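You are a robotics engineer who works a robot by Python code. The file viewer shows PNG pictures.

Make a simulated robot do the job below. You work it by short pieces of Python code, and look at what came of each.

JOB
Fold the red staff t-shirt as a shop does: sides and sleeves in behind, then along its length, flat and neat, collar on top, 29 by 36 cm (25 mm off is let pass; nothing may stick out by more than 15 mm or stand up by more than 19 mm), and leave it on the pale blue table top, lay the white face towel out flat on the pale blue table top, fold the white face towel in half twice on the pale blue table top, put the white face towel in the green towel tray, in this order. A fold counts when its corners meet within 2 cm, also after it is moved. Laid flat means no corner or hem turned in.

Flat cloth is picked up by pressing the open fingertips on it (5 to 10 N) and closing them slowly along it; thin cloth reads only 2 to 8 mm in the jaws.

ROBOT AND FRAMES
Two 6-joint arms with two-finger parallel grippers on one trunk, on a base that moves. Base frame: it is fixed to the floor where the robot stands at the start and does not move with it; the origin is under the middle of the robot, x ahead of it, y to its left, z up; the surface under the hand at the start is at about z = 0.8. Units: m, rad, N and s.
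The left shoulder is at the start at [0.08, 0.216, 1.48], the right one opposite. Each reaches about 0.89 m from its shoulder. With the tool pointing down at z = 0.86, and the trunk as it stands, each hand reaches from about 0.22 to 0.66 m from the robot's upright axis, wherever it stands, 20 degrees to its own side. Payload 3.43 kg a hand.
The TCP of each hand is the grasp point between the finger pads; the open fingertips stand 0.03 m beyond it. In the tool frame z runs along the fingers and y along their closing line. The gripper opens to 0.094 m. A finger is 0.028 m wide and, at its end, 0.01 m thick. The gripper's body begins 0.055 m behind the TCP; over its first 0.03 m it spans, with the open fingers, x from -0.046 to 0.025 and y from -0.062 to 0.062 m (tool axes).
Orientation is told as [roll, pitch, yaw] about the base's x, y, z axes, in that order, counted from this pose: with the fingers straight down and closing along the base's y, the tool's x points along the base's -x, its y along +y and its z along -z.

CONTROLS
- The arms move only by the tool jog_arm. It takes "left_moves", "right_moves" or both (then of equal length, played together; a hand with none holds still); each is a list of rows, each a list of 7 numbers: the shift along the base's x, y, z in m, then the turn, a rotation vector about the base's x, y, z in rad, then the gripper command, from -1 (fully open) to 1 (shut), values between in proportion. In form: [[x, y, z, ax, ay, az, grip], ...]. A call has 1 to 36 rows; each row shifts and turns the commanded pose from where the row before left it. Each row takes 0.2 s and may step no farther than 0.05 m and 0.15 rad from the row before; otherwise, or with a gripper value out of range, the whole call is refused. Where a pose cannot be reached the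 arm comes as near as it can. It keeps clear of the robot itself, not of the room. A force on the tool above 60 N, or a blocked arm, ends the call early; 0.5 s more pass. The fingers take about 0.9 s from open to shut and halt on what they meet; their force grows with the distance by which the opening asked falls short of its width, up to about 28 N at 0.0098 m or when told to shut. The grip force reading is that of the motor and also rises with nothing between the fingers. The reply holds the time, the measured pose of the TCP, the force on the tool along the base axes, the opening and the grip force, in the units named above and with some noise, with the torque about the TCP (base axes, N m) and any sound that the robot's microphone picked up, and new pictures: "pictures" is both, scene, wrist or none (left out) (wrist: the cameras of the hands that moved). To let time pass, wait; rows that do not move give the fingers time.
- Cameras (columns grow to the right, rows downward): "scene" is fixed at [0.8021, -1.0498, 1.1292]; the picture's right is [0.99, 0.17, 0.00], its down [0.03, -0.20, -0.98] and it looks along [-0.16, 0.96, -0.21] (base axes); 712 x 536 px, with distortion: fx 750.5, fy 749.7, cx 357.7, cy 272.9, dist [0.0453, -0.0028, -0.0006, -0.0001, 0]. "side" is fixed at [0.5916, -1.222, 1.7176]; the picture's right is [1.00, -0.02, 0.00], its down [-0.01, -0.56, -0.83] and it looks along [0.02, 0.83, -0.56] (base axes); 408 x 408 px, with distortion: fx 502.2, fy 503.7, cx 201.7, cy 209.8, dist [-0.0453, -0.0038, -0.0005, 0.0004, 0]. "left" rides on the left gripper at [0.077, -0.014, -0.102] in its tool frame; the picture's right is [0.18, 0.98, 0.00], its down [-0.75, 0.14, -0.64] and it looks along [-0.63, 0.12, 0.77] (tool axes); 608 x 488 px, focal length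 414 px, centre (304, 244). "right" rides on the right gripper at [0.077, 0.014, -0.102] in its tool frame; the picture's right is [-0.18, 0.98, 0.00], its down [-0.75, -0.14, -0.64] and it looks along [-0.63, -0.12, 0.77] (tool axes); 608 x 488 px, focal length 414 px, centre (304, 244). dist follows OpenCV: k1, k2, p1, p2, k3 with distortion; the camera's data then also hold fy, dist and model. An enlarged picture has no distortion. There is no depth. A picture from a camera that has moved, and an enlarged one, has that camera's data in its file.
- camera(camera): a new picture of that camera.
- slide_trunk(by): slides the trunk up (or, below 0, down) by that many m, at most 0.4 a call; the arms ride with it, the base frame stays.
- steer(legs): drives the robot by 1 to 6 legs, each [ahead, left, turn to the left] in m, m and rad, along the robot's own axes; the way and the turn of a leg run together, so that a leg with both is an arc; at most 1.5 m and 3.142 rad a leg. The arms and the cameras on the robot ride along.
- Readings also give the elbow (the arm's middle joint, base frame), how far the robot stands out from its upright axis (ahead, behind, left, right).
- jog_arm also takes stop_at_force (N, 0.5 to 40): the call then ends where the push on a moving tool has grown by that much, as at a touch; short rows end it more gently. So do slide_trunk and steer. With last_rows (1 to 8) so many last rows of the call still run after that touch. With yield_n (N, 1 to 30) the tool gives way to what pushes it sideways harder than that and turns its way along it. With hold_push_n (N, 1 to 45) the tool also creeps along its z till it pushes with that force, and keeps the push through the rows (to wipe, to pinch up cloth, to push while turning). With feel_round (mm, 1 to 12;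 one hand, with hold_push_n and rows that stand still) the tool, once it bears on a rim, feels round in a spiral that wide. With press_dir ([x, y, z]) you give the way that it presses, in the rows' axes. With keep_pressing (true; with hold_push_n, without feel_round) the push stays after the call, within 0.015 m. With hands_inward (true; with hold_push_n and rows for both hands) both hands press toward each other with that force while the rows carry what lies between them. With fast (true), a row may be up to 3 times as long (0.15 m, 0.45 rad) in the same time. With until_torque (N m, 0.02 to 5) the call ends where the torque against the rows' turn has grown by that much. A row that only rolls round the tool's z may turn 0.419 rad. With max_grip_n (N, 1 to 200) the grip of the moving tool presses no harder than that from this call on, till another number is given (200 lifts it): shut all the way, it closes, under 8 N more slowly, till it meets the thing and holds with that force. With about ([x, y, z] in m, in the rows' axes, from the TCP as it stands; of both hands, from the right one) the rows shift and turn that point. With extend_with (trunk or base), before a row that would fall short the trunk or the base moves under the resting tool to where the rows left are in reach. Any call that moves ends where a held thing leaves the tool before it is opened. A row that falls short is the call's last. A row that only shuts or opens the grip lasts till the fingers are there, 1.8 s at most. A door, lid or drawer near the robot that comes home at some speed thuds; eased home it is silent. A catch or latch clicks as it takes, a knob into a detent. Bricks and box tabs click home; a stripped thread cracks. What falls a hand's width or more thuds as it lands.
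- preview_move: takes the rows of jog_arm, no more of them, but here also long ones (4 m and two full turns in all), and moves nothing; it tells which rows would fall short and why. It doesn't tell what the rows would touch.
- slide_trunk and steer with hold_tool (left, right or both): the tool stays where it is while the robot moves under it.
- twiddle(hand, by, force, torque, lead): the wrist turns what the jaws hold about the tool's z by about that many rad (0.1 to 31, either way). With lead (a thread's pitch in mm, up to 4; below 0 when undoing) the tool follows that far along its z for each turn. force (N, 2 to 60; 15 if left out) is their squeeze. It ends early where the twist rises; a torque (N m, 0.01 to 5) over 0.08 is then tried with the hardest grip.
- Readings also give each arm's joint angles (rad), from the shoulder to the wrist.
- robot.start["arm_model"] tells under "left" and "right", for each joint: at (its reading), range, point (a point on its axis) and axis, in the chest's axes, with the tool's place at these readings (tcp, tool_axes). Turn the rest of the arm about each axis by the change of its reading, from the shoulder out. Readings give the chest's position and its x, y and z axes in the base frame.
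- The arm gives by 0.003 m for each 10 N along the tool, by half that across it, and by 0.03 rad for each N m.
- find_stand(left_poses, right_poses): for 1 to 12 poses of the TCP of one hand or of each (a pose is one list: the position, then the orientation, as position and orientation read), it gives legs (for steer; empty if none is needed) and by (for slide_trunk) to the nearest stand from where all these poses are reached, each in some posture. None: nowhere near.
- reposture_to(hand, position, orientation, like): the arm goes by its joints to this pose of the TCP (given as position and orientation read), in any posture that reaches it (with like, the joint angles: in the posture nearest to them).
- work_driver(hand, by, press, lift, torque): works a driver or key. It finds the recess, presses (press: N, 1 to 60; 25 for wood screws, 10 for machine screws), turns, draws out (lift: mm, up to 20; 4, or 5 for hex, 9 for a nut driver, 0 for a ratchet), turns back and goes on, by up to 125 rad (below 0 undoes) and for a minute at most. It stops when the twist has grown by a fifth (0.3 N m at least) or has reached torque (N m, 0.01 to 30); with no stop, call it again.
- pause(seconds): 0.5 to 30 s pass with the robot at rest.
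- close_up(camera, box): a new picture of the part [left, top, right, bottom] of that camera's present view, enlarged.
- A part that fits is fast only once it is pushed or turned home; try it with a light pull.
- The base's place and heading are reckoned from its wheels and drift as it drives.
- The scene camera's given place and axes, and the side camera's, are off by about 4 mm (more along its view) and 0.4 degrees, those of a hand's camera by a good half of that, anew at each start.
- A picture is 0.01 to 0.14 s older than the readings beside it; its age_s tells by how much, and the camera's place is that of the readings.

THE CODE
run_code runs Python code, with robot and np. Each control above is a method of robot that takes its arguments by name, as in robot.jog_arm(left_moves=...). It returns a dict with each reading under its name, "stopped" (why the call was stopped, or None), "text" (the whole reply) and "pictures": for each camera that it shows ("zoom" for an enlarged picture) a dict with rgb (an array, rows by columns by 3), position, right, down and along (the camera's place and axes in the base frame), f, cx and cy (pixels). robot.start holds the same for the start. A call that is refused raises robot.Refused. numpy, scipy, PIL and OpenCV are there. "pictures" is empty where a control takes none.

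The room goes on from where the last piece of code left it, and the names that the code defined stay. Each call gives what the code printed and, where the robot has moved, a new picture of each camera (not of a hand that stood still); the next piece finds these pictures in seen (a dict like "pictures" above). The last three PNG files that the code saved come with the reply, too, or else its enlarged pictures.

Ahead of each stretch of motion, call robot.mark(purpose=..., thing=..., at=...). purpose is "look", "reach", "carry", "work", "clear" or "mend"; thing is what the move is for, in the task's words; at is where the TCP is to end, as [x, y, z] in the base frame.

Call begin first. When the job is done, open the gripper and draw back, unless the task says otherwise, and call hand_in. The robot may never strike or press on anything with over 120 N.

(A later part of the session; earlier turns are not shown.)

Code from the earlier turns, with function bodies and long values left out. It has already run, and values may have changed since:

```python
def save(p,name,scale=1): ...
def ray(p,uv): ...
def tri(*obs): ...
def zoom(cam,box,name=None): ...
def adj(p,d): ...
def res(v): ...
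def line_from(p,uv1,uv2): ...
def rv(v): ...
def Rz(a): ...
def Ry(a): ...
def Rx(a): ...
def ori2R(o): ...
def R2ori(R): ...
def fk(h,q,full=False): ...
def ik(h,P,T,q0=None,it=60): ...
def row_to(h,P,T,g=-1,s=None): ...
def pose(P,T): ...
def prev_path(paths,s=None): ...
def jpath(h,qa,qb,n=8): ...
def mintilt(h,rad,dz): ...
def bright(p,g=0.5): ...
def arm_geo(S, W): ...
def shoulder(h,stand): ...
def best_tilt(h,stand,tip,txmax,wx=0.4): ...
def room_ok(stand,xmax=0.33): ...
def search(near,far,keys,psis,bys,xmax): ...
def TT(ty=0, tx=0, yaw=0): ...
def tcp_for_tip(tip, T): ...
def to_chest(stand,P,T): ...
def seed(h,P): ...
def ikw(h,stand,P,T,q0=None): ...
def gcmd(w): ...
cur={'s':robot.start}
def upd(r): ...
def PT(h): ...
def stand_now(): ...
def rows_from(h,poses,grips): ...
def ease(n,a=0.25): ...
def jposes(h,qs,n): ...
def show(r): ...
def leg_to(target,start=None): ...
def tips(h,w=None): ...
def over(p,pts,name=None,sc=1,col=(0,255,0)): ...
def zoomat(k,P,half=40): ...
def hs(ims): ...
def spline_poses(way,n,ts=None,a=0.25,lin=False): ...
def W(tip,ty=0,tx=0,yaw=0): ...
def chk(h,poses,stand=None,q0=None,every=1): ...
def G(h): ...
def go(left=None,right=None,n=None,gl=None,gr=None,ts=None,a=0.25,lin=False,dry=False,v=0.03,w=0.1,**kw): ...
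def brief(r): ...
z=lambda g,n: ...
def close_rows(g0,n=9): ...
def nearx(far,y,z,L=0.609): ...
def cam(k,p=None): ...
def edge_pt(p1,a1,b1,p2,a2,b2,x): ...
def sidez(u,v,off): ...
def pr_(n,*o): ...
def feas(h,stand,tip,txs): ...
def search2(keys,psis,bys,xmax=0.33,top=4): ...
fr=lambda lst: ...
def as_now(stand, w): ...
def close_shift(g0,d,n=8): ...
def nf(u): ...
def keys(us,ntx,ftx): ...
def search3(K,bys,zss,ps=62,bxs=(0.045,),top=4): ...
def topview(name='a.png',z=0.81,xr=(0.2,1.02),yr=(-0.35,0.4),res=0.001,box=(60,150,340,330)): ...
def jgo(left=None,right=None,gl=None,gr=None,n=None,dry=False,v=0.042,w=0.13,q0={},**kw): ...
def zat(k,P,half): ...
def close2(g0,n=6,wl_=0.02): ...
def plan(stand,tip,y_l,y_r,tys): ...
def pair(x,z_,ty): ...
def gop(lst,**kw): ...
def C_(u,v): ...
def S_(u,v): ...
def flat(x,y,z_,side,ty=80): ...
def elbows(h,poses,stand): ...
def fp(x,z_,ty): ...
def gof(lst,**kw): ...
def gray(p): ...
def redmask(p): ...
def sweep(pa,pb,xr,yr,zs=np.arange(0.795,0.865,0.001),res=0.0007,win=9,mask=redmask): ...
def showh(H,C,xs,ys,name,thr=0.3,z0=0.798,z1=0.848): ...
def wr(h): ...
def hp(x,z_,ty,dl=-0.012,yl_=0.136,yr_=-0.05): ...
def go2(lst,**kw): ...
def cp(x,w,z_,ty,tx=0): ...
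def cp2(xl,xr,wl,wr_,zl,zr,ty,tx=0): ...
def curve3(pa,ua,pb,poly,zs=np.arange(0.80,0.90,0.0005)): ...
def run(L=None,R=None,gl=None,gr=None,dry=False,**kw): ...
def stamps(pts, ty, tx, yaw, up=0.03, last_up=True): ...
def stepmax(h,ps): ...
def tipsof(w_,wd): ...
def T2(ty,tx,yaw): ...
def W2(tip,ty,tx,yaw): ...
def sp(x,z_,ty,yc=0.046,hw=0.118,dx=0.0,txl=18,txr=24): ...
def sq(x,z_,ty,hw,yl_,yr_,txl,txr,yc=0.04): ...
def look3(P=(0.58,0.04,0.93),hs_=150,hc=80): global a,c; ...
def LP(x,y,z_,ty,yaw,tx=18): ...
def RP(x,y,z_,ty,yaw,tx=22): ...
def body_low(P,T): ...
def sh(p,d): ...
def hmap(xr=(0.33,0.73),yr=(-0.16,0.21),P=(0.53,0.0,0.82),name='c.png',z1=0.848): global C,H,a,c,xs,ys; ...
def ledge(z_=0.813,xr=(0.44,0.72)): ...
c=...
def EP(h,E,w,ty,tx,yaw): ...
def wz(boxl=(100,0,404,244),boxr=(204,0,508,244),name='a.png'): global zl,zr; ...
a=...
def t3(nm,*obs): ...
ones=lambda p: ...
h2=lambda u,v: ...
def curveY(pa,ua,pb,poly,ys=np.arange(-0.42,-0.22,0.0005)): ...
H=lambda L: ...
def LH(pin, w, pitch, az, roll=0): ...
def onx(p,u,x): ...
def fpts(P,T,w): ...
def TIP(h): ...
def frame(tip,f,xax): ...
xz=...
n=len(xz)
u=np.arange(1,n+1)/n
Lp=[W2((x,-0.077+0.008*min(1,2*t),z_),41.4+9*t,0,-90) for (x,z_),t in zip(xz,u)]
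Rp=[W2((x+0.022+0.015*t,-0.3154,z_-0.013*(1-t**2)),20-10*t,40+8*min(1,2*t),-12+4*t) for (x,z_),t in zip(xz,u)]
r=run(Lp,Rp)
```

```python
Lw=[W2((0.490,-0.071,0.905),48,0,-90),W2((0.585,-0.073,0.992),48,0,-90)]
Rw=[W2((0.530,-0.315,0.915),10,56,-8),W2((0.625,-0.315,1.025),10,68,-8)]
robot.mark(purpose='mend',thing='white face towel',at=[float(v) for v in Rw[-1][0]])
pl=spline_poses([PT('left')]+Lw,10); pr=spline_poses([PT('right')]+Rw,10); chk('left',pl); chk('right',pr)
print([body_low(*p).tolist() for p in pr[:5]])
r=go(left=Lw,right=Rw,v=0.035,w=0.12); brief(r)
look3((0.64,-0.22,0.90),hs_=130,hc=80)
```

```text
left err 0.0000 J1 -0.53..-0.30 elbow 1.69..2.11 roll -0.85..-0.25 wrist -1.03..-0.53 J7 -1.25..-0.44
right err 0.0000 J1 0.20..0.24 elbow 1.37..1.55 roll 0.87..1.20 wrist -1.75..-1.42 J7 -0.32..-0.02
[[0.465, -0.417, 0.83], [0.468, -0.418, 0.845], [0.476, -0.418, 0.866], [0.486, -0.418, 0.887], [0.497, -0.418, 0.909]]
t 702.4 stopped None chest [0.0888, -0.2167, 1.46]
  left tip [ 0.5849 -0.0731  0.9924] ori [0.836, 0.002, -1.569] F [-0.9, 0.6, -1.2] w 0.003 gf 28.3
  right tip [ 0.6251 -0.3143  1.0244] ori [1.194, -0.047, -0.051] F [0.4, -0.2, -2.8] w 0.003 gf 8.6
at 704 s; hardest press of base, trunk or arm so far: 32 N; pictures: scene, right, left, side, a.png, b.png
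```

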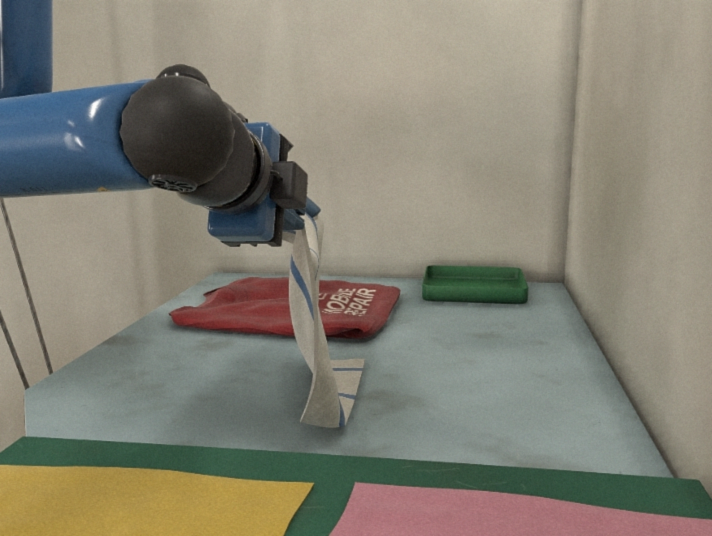

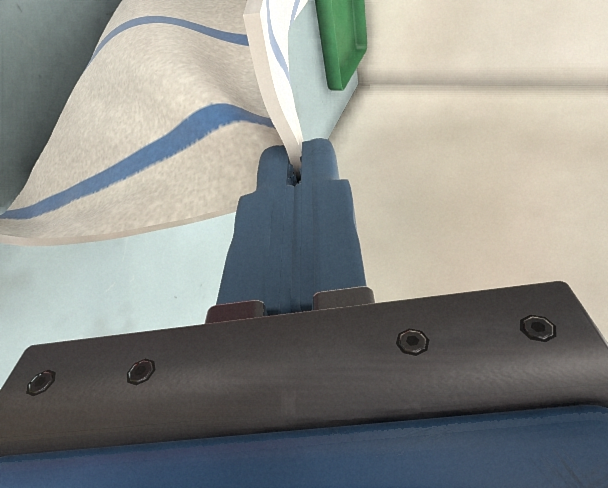

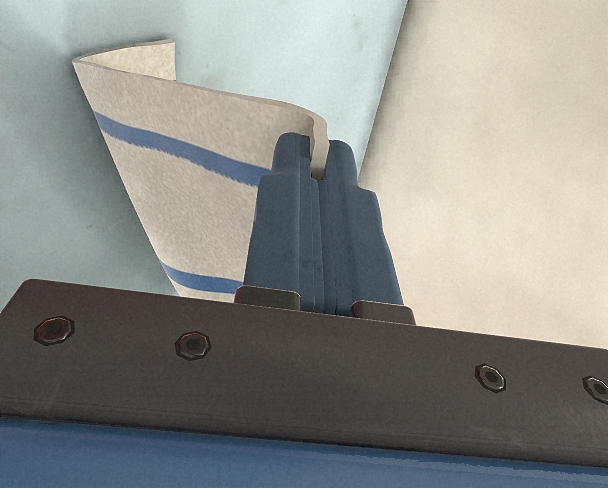

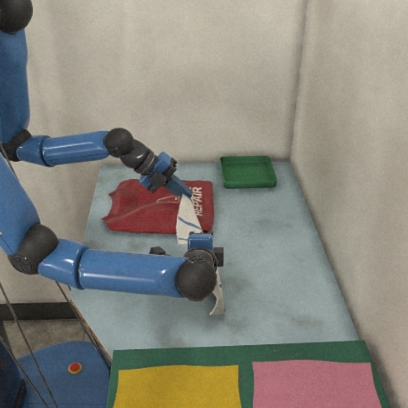

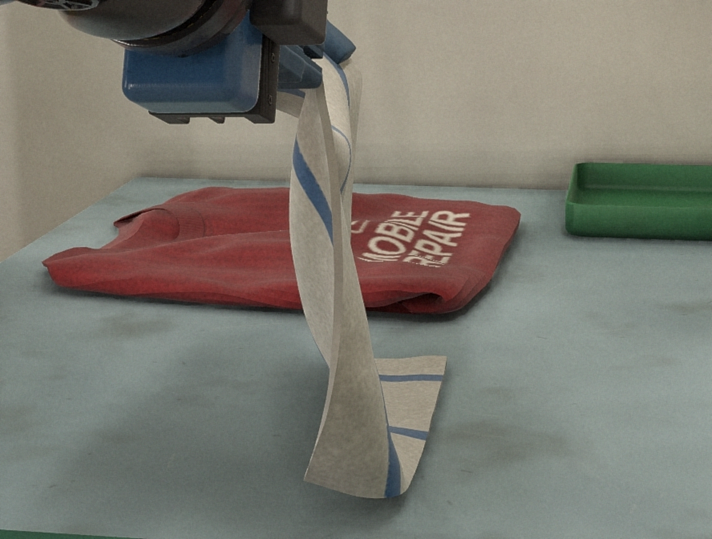

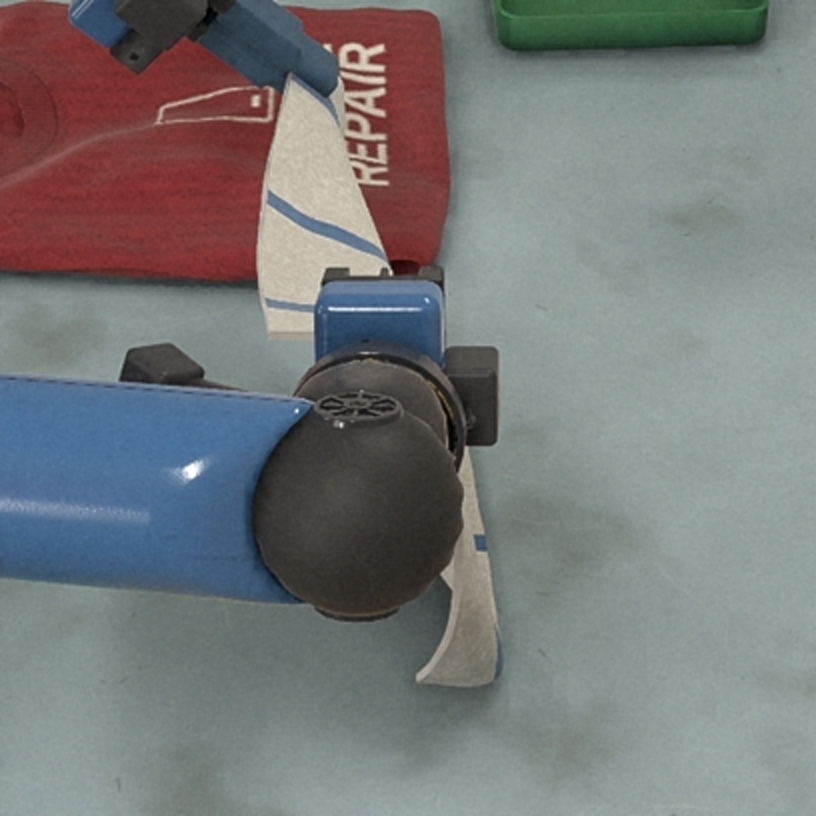

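```python
look3((0.65,-0.32,0.84),hs_=45,hc=34); a0,c0=a,c
upd(robot.pause(seconds=3))
look3((0.65,-0.32,0.84),hs_=45,hc=34)
save(np.hstack([a0['rgb'],a['rgb']]),'a.png'); save(np.hstack([c0['rgb'],c['rgb']]),'b.png',1.5)
```

```text
at 707 s; hardest press of base, trunk or arm so far: 32 N; pictures: scene, side, a.png, b.png
```

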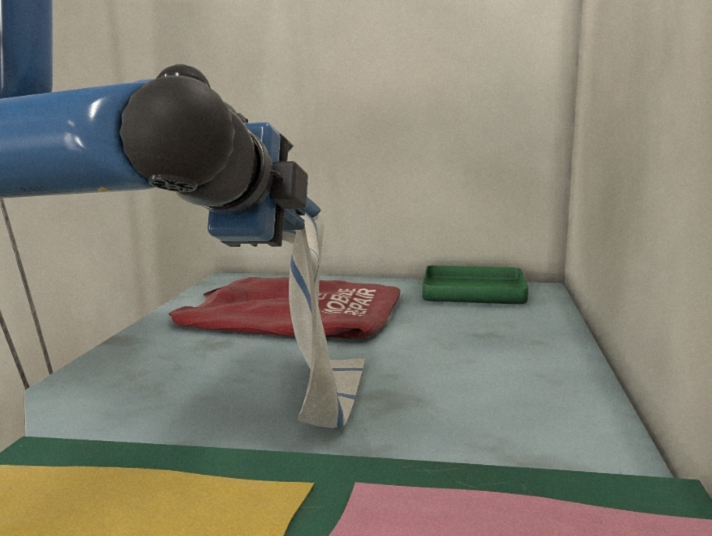

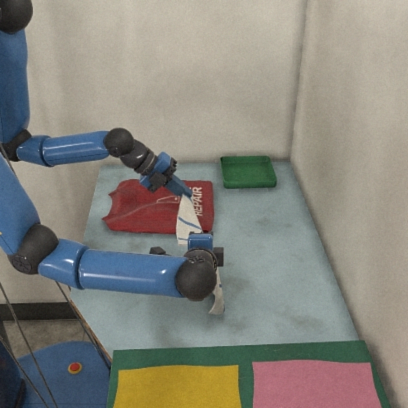

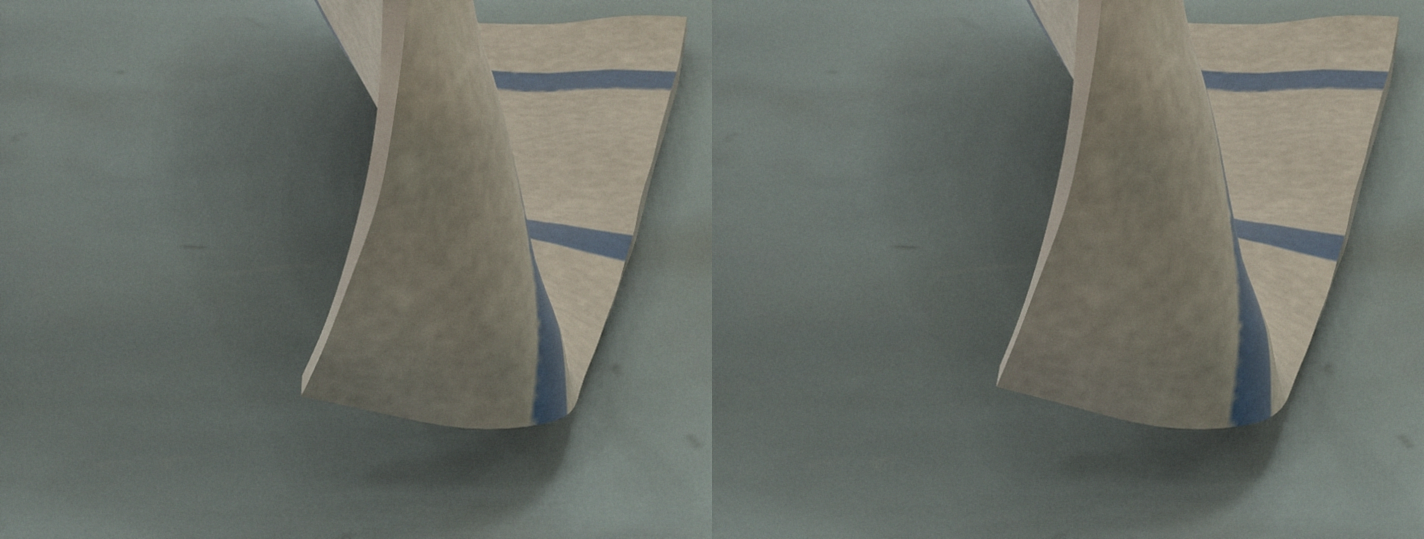

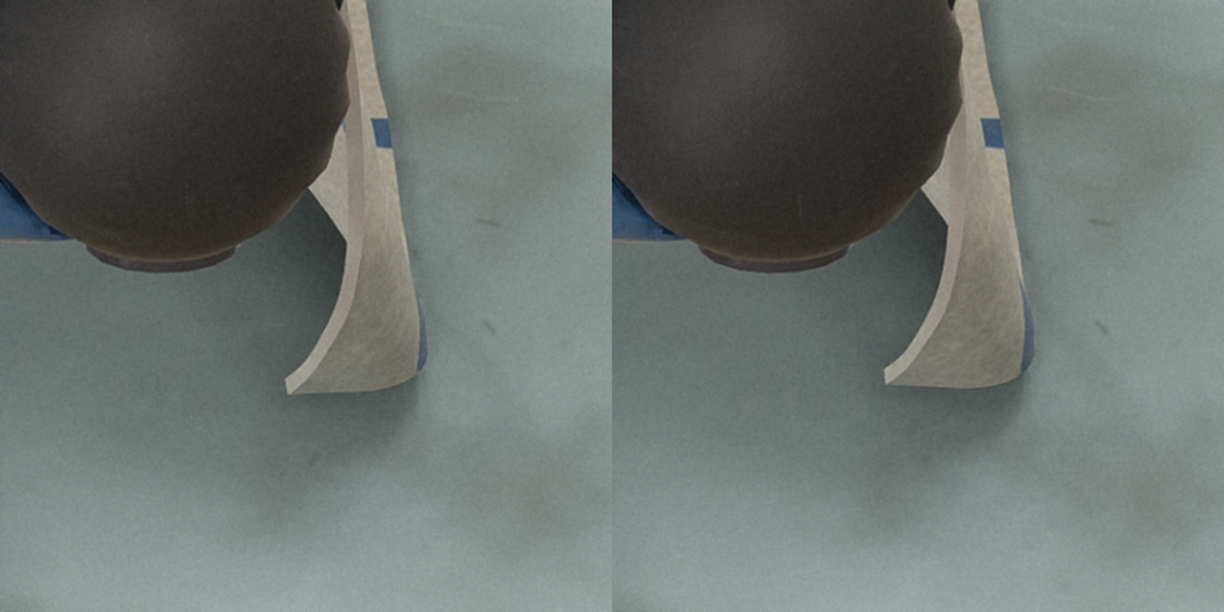

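```python
Lw=[W2((0.63,-0.073,1.055),46,0,-90),W2((0.70,-0.072,1.10),45,0,-90)]
Rw=[W2((0.66,-0.316,1.045),8,77,-25),W2((0.72,-0.316,1.052),3,85,-42)]
print(Rw[-1][1].round(2))
pl=spline_poses([PT('left')]+Lw,10); pr=spline_poses([PT('right')]+Rw,10); chk('left',pl); chk('right',pr)
robot.mark(purpose='mend',thing='white face towel',at=[float(v) for v in Rw[-1][0]])
r=go(left=Lw,right=Rw,v=0.025,w=0.1); brief(r)
look3((0.71,-0.22,0.93),hs_=130,hc=80)
```

```text
[[-0.78  0.63  0.  ]
 [ 0.06  0.06  1.  ]
 [ 0.63  0.77 -0.09]]
left err 0.0001 J1 -0.29..-0.20 elbow 2.04..2.16 roll -0.25..-0.14 wrist -1.43..-1.06 J7 -1.41..-1.25
right err 0.0001 J1 0.22..0.24 elbow 0.36..1.38 roll 1.21..1.41 wrist -1.76..-1.72 J7 -0.00..0.32
t 709.5 stopped None chest [0.0889, -0.2166, 1.46]
  left tip [ 0.6997 -0.0716  1.1005] ori [0.787, -0.002, -1.572] F [-1.9, 0.2, -2.9] w 0.003 gf 28.5
  right tip [ 0.7193 -0.3161  1.0433] ori [1.461, 0.681, -0.07] F [1.9, 2.0, -2.4] w 0.003 gf 8.4
at 711 s; hardest press of base, trunk or arm so far: 32 N; pictures: scene, right, left, side, a.png, b.png
```

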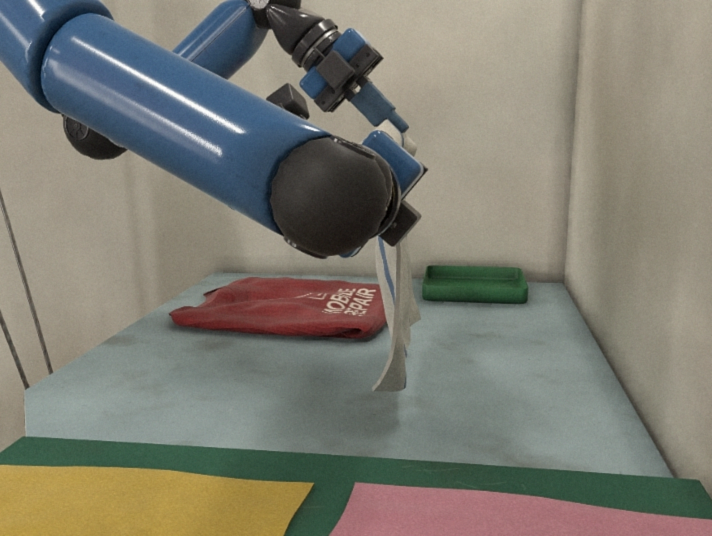

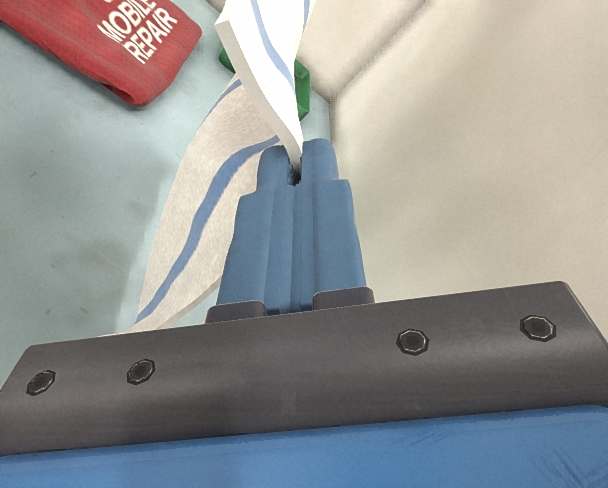

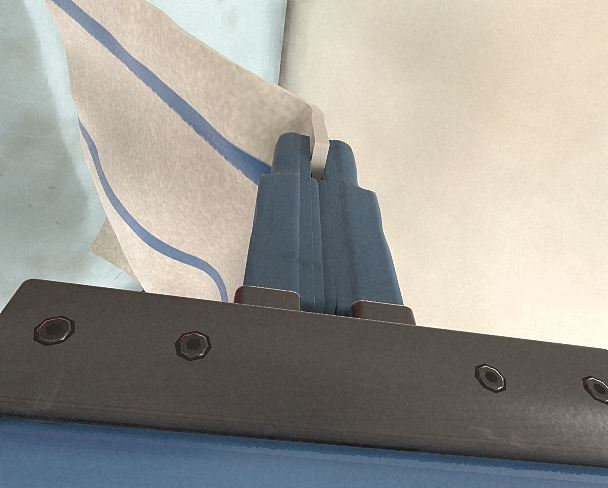

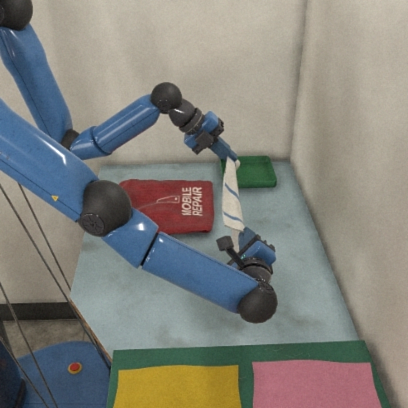

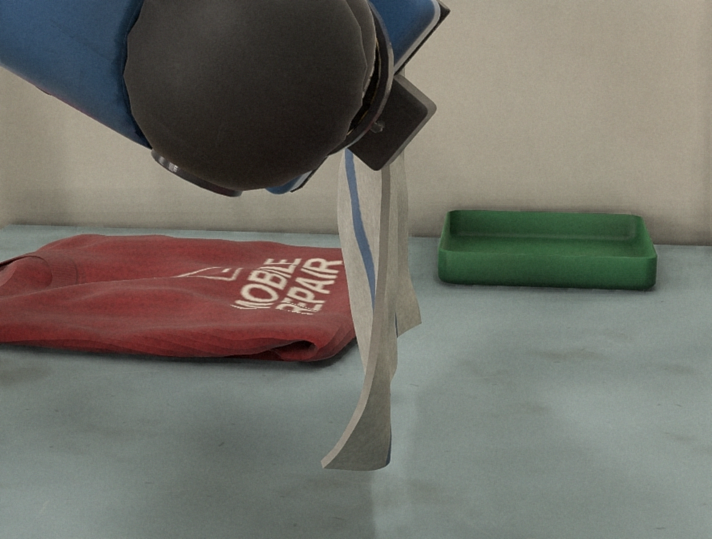

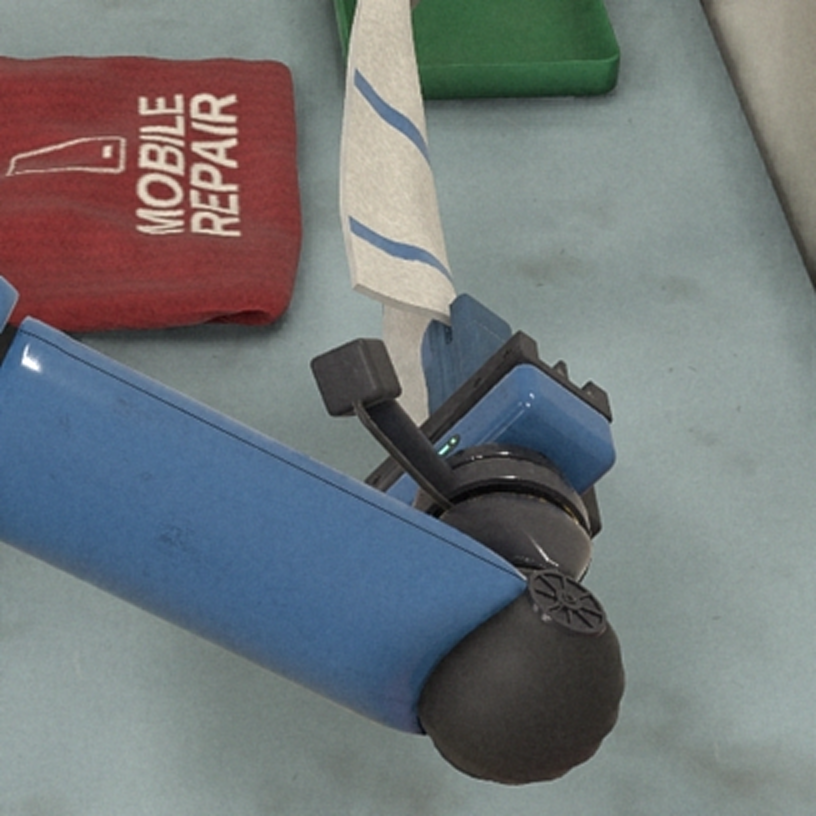

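```python
wl=wr('left'); wrr=wr('right')
Q=t3('Q',(a,(322,466)),(wl,(88,251)))
print('C',onx(a,(421,323),0.725), [ (a['position']+ray(a,(421,323))*(y-a['position'][1])/ray(a,(421,323))[1]).round(3) for y in(-0.07,-0.05)])
st=stand_now(); print(st)
for sz in (1.46,1.42):
    s_=(st[0],st[1],st[2],sz)
    for p in [W2((0.40,-0.07,1.065),30,-15,-90),W2((0.40,-0.07,1.065),20,-15,-90),W2((0.50,-0.07,1.04),20,-10,-90),W2((0.685,-0.07,0.815),0,0,-90),W2((0.685,-0.07,0.815),-8,0,-90)]:
        q,e=ikw('left',s_,*p,np.array(cur['s']['left_joint angles'])); print('L',sz,q.round(2),round(e,4))
    for p in [W2((0.40,-0.316,1.03),5,75,-90),W2((0.50,-0.316,1.0),5,70,-110),W2((0.645,-0.316,0.815),5,48,-160)]:
        q,e=ikw('right',s_,*p,np.array(cur['s']['right_joint angles'])); print('R',sz,q.round(2),round(e,4),body_low(*p))
print(cur['s']['text'][-900:])
```

```text
Q [ 0.7033 -0.3009  0.8497] [0.6 0.4]
C [ 7.25000000e-01 -2.70097381e-05  8.40872663e-01] [array([ 0.731, -0.07 ,  0.86 ]), array([ 0.729, -0.05 ,  0.855])]
(0.0889, -0.2166, np.float64(0.006699899748366831), 1.46)
L 1.46 [-0.05 -0.58  0.    2.57  0.26 -1.46 -1.57] 0.0352
L 1.46 [-0.05 -0.4   0.    2.57  0.27 -1.82 -1.47] 0.0272
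L 1.46 [-0.12 -0.16  0.    2.37  0.14 -1.85 -1.43] 0.0
L 1.46 [-0.14  0.58  0.    0.7  -0.   -1.28 -1.44] 0.0001
L 1.46 [-0.13  0.79  0.    0.3   0.02 -1.23 -1.45] 0.01
R 1.46 [ 0.46 -0.29  0.    1.94  1.32 -2.01  1.44] 0.0012 [ 0.34  -0.41   1.002]
R 1.46 [ 0.32 -0.05  0.    1.68  1.23 -1.86  1.79] 0.0 [ 0.545 -0.418  0.972]
R 1.46 [ 0.13  0.5   0.    0.55  0.89 -1.27  2.25] 0.0 [ 0.623 -0.429  0.815]
L 1.42 [-0.01 -0.45  0.    2.57  0.31 -1.61 -1.56] 0.0675
L 1.42 [-0.03 -0.25  0.    2.57  0.31 -2.01 -1.43] 0.0535
L 1.42 [-0.12 -0.08  0.    2.45  0.15 -2.   -1.4 ] 0.0001
L 1.42 [-0.14  0.52  0.    0.94 -0.   -1.46 -1.44] 0.0
L 1.42 [-0.13  0.68  0.    0.65  0.02 -1.46 -1.45] 0.0
R 1.42 [ 0.45 -0.3   0.    2.07  1.37 -2.01  1.58] 0.0073 [ 0.34  -0.41   1.002]
R 1.42 [ 0.32 -0.05  0.    1.81  1.26 -1.9   1.92] 0.0 [ 0.545 -0.418  0.972]
R 1.42 [ 0.13  0.39  0.    0.89  0.85 -1.41  2.42] 0.0 [ 0.623 -0.429  0.815]
_gripper_width: 0.003
left_gripper_force: 28.5
left_joint angles: [-0.197, 0.162, 0.0, 2.044, -0.134, -1.428, -1.417]
left_elbow: [0.26, -0.019, 1.108]
right_position: [0.7193, -0.346, 1.0544]
right_orientation: [1.461, 0.681, -0.07]
right_wrist_force: [1.9, 2.0, -2.4]
right_ft_torque: [0.4, 0.34, 0.53]
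right_gripper_width: 0.003
right_gripper_force: 8.4
right_joint angles: [0.22, 0.805, 0.0, 0.346, 1.405, -1.728, 0.241]
right_elbow: [0.45, -0.492, 1.236]
left joints allow a turn about the tool's z of: [1.571, -4.363]
right joints allow a turn about the tool's z of: [2.793, -3.142]
trunk travel left (down, up): [-0.792, 0.048]
robot x, y, heading: [0.0879, -0.2169, 0.013]
stands out: [0.68, 0.39, 0.38, 0.38]
chest position: [0.0889, -0.2166, 1.46]
chest axes: [[1.0, 0.0067, -0.0003], [-0.0067, 1.0, 0.0], [0.0003, 0.0, 1.0]]
hardest press of base, trunk or arm so far: 32 N
stops so far: 1
at 711 s; hardest press of base, trunk or arm so far: 32 N; pictures: none, as the robot has not moved
```

```python
Lw=[W2((0.57,-0.07,1.09),38,-5,-90),W2((0.46,-0.068,1.064),32,-10,-90)]
Rw=[W2((0.585,-0.315,1.052),4,78,-65),W2((0.47,-0.315,1.036),6,74,-88)]
robot.mark(purpose='mend',thing='white face towel',at=[float(v) for v in Rw[-1][0]])
pl=spline_poses([PT('left')]+Lw,10); pr=spline_poses([PT('right')]+Rw,10); chk('left',pl); chk('right',pr)
r=go(left=Lw,right=Rw,v=0.035,w=0.11); brief(r)
if r: look3((0.47,-0.2,0.90),hs_=130,hc=80)
```

```text
left err 0.0036 J1 -0.20..-0.16 elbow 2.08..2.57 roll -0.12..0.09 wrist -1.63..-1.45 J7 -1.44..-1.42
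right err 0.0000 J1 0.22..0.36 elbow 0.62..1.82 roll 1.32..1.41 wrist -1.92..-1.75 J7 0.41..1.47
n 10 left hand would fall short: row 10 (row 10: joint 3 at its end (1 is at the shoulder); short by 0.01 m and 0.017 rad; no clear posture reaches the last pose from here; it does with the base 0.0 m ahead and 0.1 to the left; it does with the tool turned by [0.017, 0.262, -0.035] rad about the base axes; with extend_with the robot looks for a place from which the rows are in reach)
not moved
at 711 s; hardest press of base, trunk or arm so far: 32 N; pictures: scene, side
```

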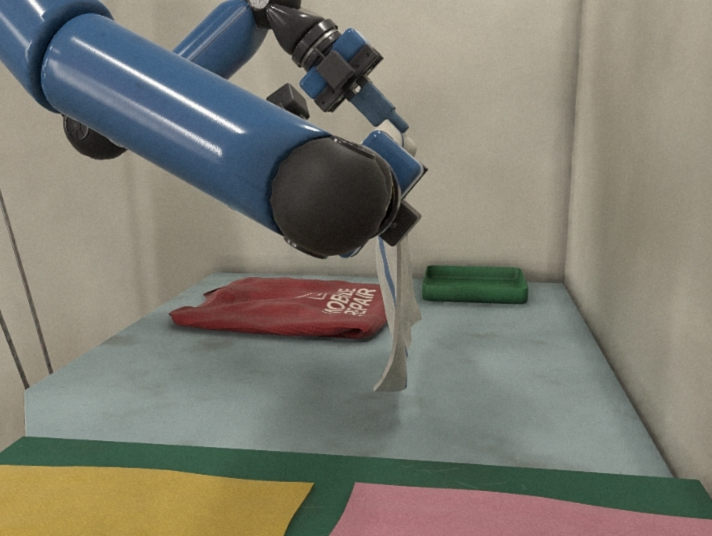

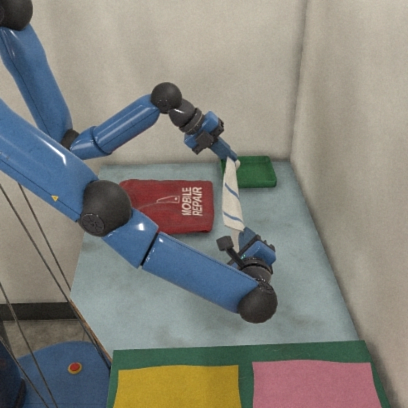

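```python
Lw=[W2((0.575,-0.07,1.09),35,-3,-90),W2((0.468,-0.068,1.064),24,-5,-90)]
Rw=[W2((0.59,-0.315,1.052),4,78,-65),W2((0.476,-0.315,1.036),6,74,-88)]
robot.mark(purpose='mend',thing='white face towel',at=[float(v) for v in Rw[-1][0]])
pl=spline_poses([PT('left')]+Lw,10); pr=spline_poses([PT('right')]+Rw,10); chk('left',pl); chk('right',pr)
r=go(left=Lw,right=Rw,v=0.035,w=0.11); brief(r)
if r: look3((0.47,-0.2,0.90),hs_=130,hc=80)
```

```text
left err 0.0001 J1 -0.23..-0.20 elbow 2.07..2.53 roll -0.13..-0.01 wrist -1.85..-1.45 J7 -1.42..-1.37
right err 0.0000 J1 0.22..0.36 elbow 0.61..1.81 roll 1.32..1.41 wrist -1.91..-1.75 J7 0.41..1.47
t 713.6 stopped None chest [0.0889, -0.2168, 1.46]
  left tip [ 0.4677 -0.0686  1.0628] ori [0.417, -0.077, -1.607] F [1.9, 0.7, 0.7] w 0.003 gf 27.6
  right tip [ 0.4761 -0.3154  1.0238] ori [0.473, 1.26, -1.112] F [4.0, 3.2, -0.4] w 0.003 gf 9.1
at 715 s; hardest press of base, trunk or arm so far: 32 N; pictures: scene, right, left, side, a.png, b.png
```

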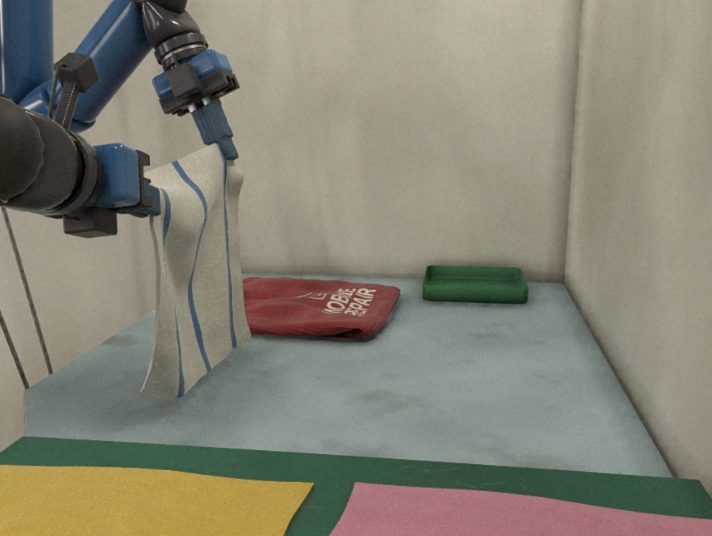

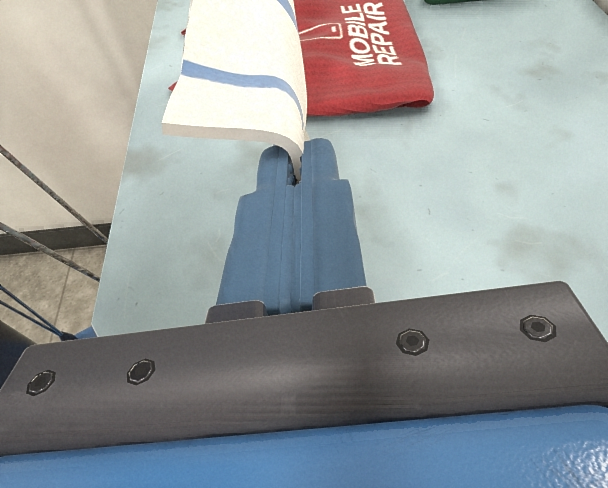

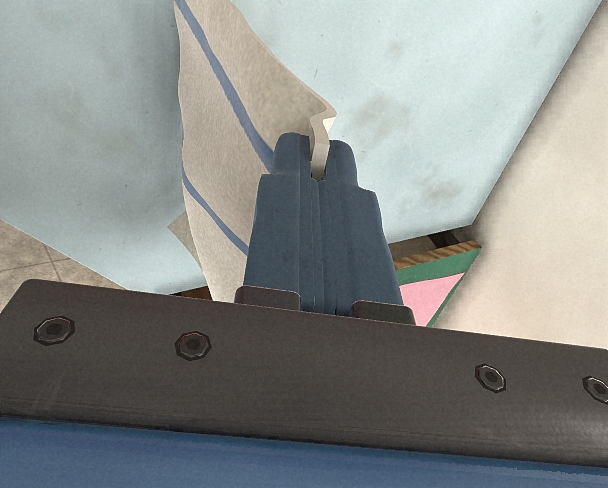

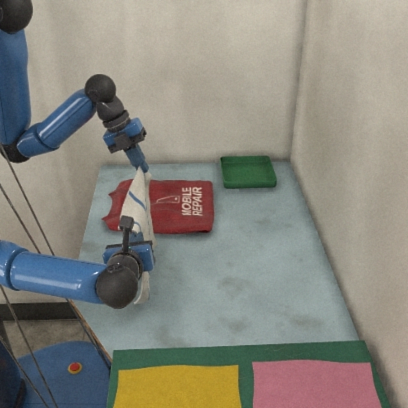

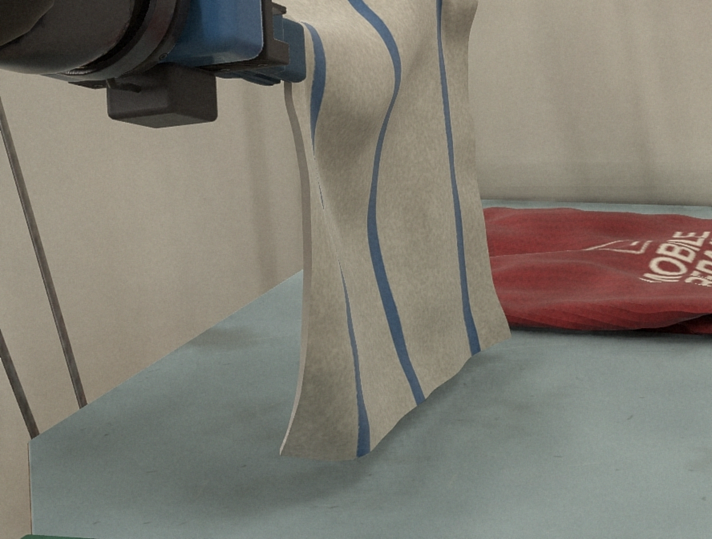

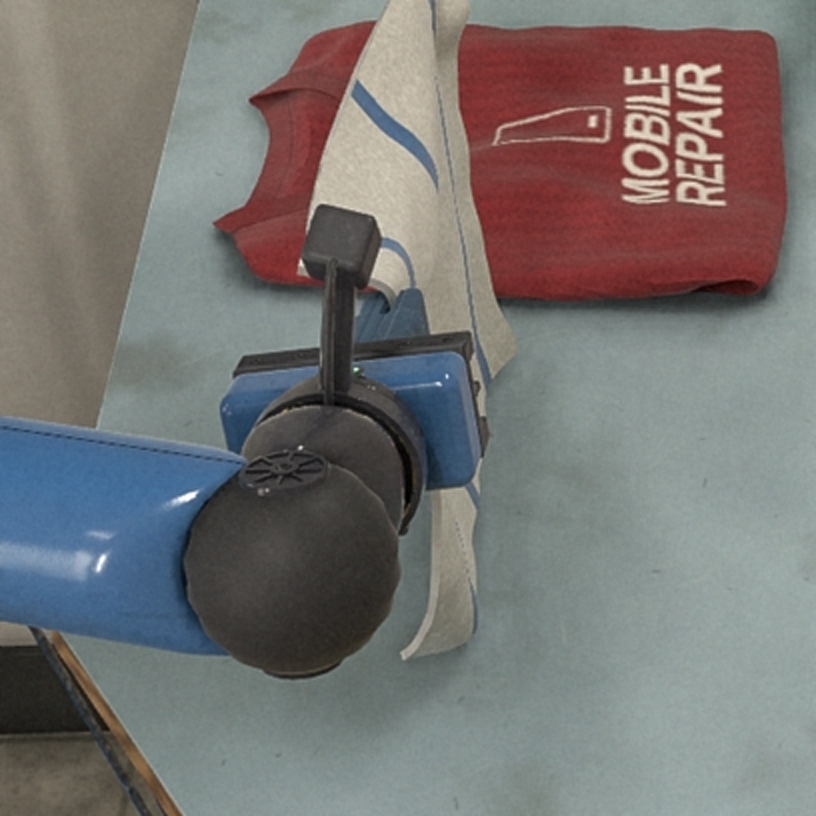

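```python
Q=t3('Q',(a,(280,455)),(c,h2(405,660)))
Cc=t3('C',(a,(511,337)),(c,h2(516,350)))
t3('stripe Q',(a,(363,456)),(c,h2(476,632)))
t3('stripe C',(a,(476,353)),(c,h2(489,382)))
print(TIP('left'),TIP('right'))
```

```text
Q [ 0.4694 -0.3057  0.829 ] [2.1 1.1]
C [ 0.5122 -0.0429  0.8139] [1.2 0.7]
stripe Q [ 0.5019 -0.2766  0.819 ] [1.  0.5]
stripe C [ 0.4969 -0.0686  0.8105] [0.7 0.4]
[ 0.46766625 -0.06864838  1.06385203] [ 0.47609274 -0.31535019  1.0366328 ]
at 715 s; hardest press of base, trunk or arm so far: 32 N; pictures: none, as the robot has not moved
```

```python
P=PT('left')[0]
robot.mark(purpose='mend',thing='white face towel',at=[float(P[0]-0.26),float(P[1]),float(P[2])])
r=upd(robot.steer(legs=[[-0.26,0,0]])); brief(r); print(r['robot x, y, heading'] if 'robot x, y, heading' in r else '')
look3((0.25,-0.2,0.90),hs_=130,hc=80)
over(c,tips('left')+tips('right'),'b.png',2); over(a,tips('left')+tips('right'),'a.png')
```

```text
t 718.5 stopped None chest [-0.1721, -0.2161, 1.46]
  left tip [ 0.2074 -0.0679  1.0633] ori [0.419, -0.077, -1.608] F [0.7, -1.1, 1.5] w 0.003 gf 28.1
  right tip [ 0.2165 -0.3143  1.024 ] ori [0.48, 1.258, -1.107] F [1.9, 0.7, -1.9] w 0.003 gf 8.4
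[-0.1707, -0.2205, 0.007]
at 720 s; hardest press of base, trunk or arm so far: 32 N; pictures: scene, right, left, side, b.png, a.png
```

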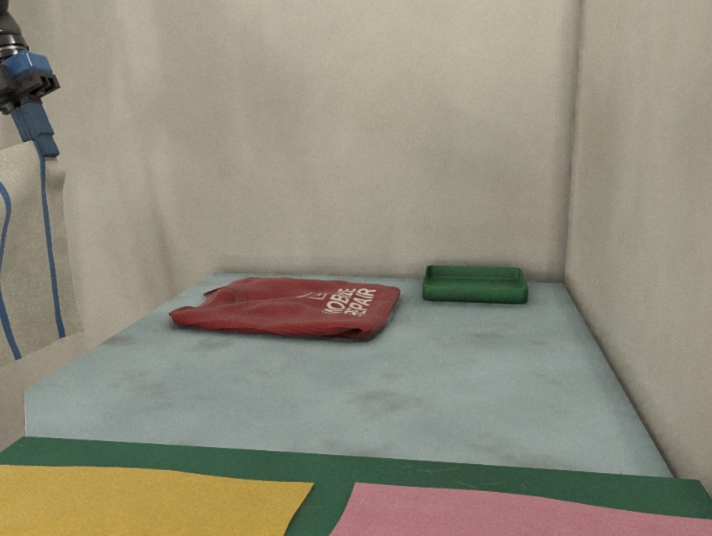

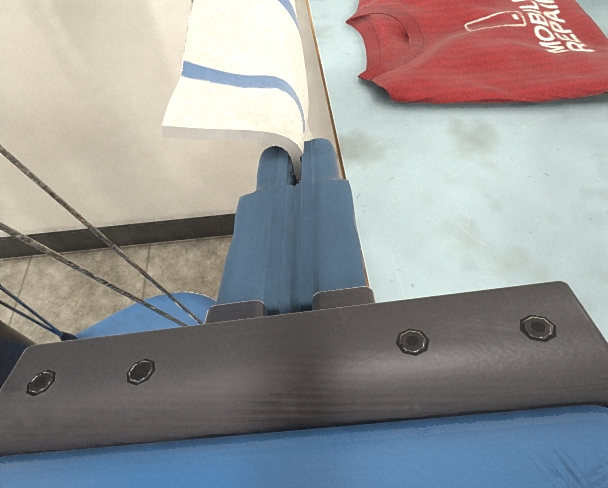

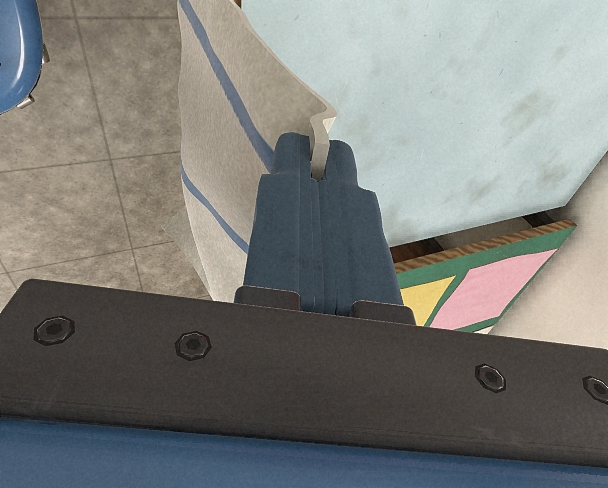

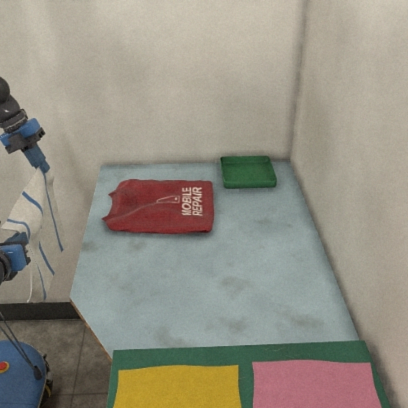

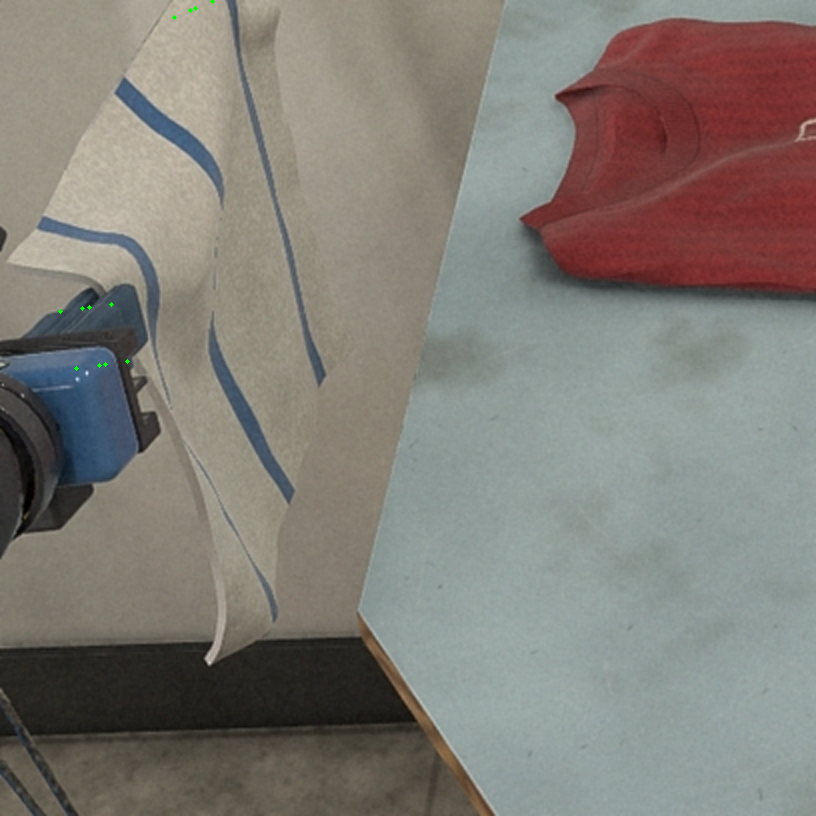

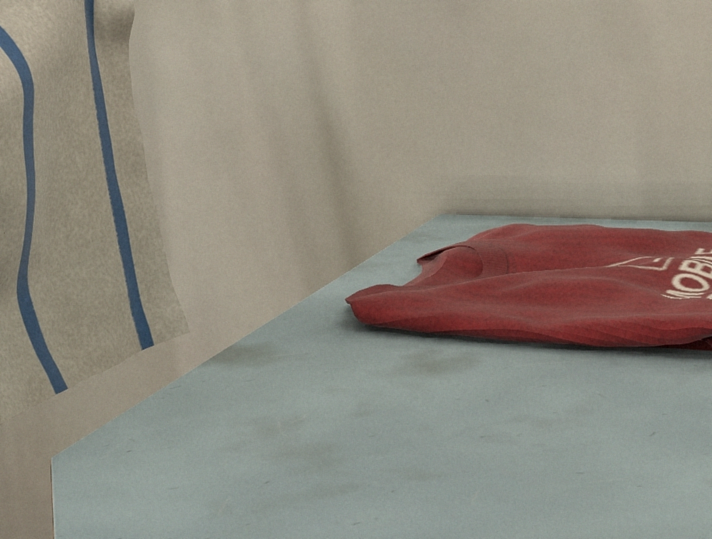

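```python
Lw=[W2((0.212,-0.068,0.985),18,-3,-90),W2((0.27,-0.069,0.888),8,0,-90),W2((0.345,-0.07,0.848),-3,0,-90)]
Rw=[W2((0.215,-0.3145,0.955),6,68,-110),W2((0.247,-0.3145,0.868),6,58,-145),W2((0.309,-0.3145,0.842),6,52,-172)]
robot.mark(purpose='carry',thing='white face towel',at=[0.66,-0.07,0.845])
pl=spline_poses([PT('left')]+Lw,10); pr=spline_poses([PT('right')]+Rw,10); chk('left',pl); chk('right',pr)
print(body_low(*Rw[-1]))
r=go(left=Lw,right=Rw,v=0.03,w=0.13); brief(r)
if r: look3((0.3,-0.2,0.82),hs_=130,hc=80)
```

```text
left err 0.0000 J1 -0.24..-0.16 elbow 1.27..2.51 roll -0.03..0.01 wrist -1.83..-1.61 J7 -1.42..-1.35
right err 0.0000 J1 0.18..0.35 elbow 1.13..1.78 roll 0.91..1.30 wrist -1.90..-1.47 J7 1.48..2.59
[ 0.272 -0.423  0.837]
t 726.4 stopped None chest [-0.17, -0.2161, 1.46]
  left tip [ 0.3463 -0.0703  0.8475] ori [-0.049, 0.003, -1.571] F [-0.6, 1.4, 0.7] w 0.003 gf 27.6
  right tip [ 0.3101 -0.314   0.839 ] ori [-0.894, 0.215, -3.053] F [-0.2, 0.1, -0.4] w 0.003 gf 8.4
at 728 s; hardest press of base, trunk or arm so far: 32 N; pictures: scene, right, left, side, a.png, b.png
```

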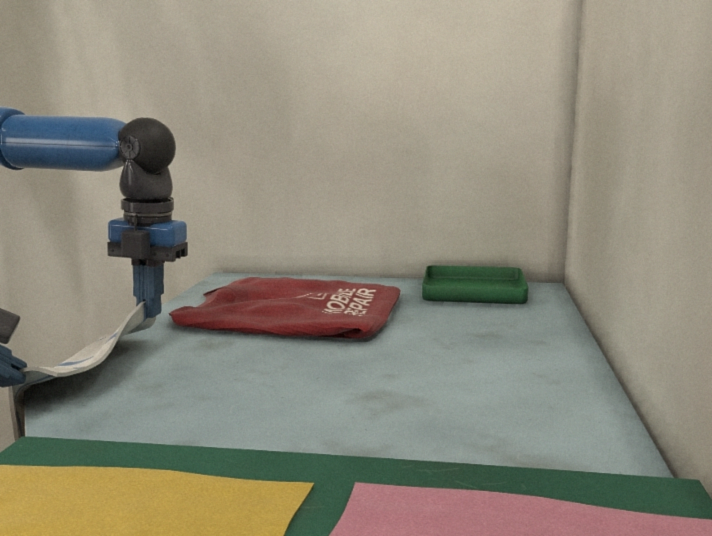

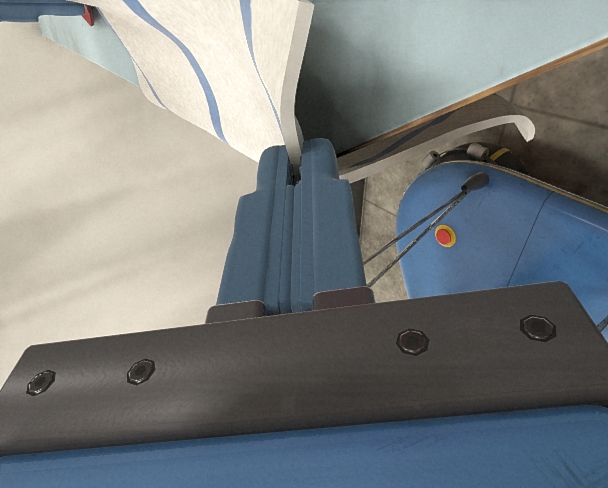

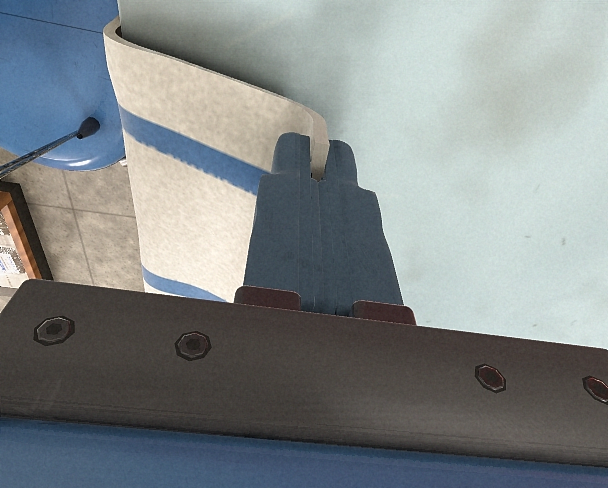

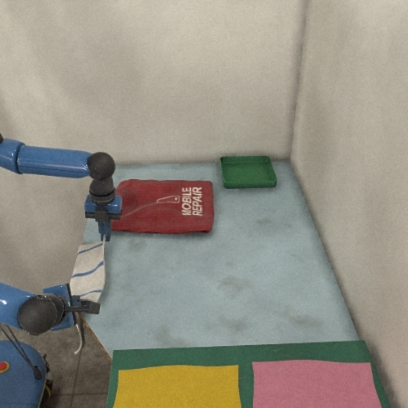

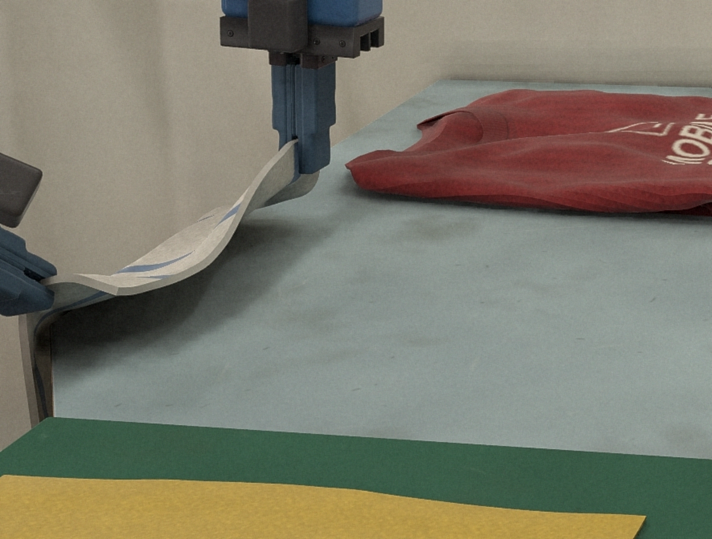

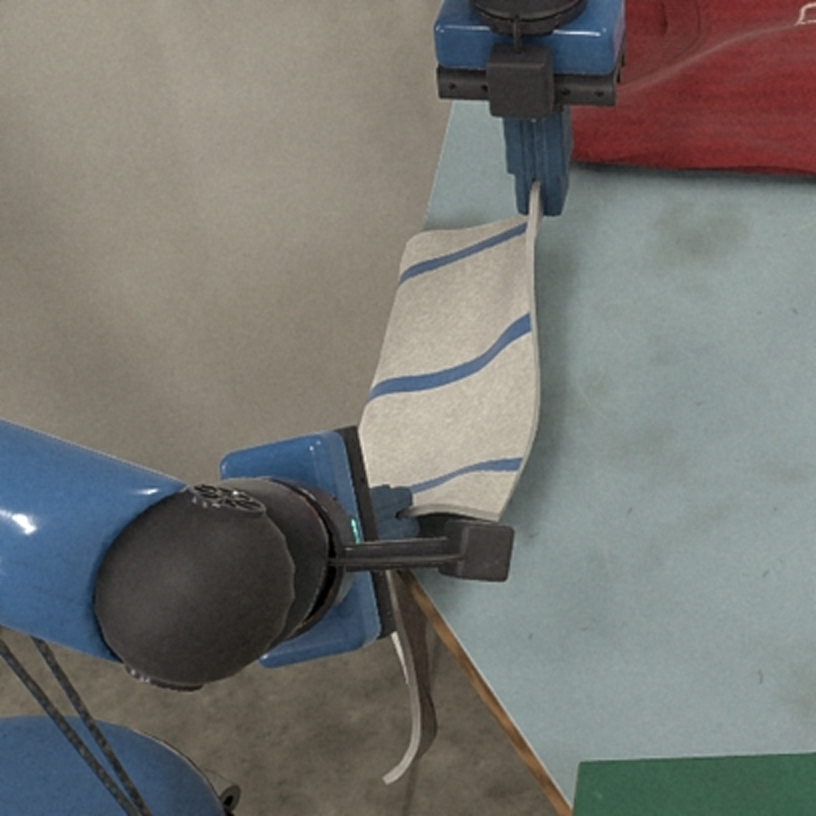

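```python
r=upd(robot.steer(legs=[[0.26,0,0]])); brief(r); print(r['robot x, y, heading'])
look3((0.48,-0.2,0.82),hs_=130,hc=80)
over(c,tips('left')+tips('right'),'b.png',2); over(a,tips('left')+tips('right'),'a.png')
```

```text
t 731.4 stopped None chest [0.0871, -0.2135, 1.46]
  left tip [ 0.6033 -0.0639  0.848 ] ori [-0.054, 0.002, -1.564] F [0.6, 0.0, 0.5] w 0.003 gf 27.5
  right tip [ 0.5686 -0.308   0.8392] ori [-0.894, 0.216, -3.046] F [2.1, 0.6, -1.1] w 0.003 gf 8.2
[0.0877, -0.2131, 0.011]
at 731 s; hardest press of base, trunk or arm so far: 32 N; pictures: scene, right, left, side, b.png, a.png
```

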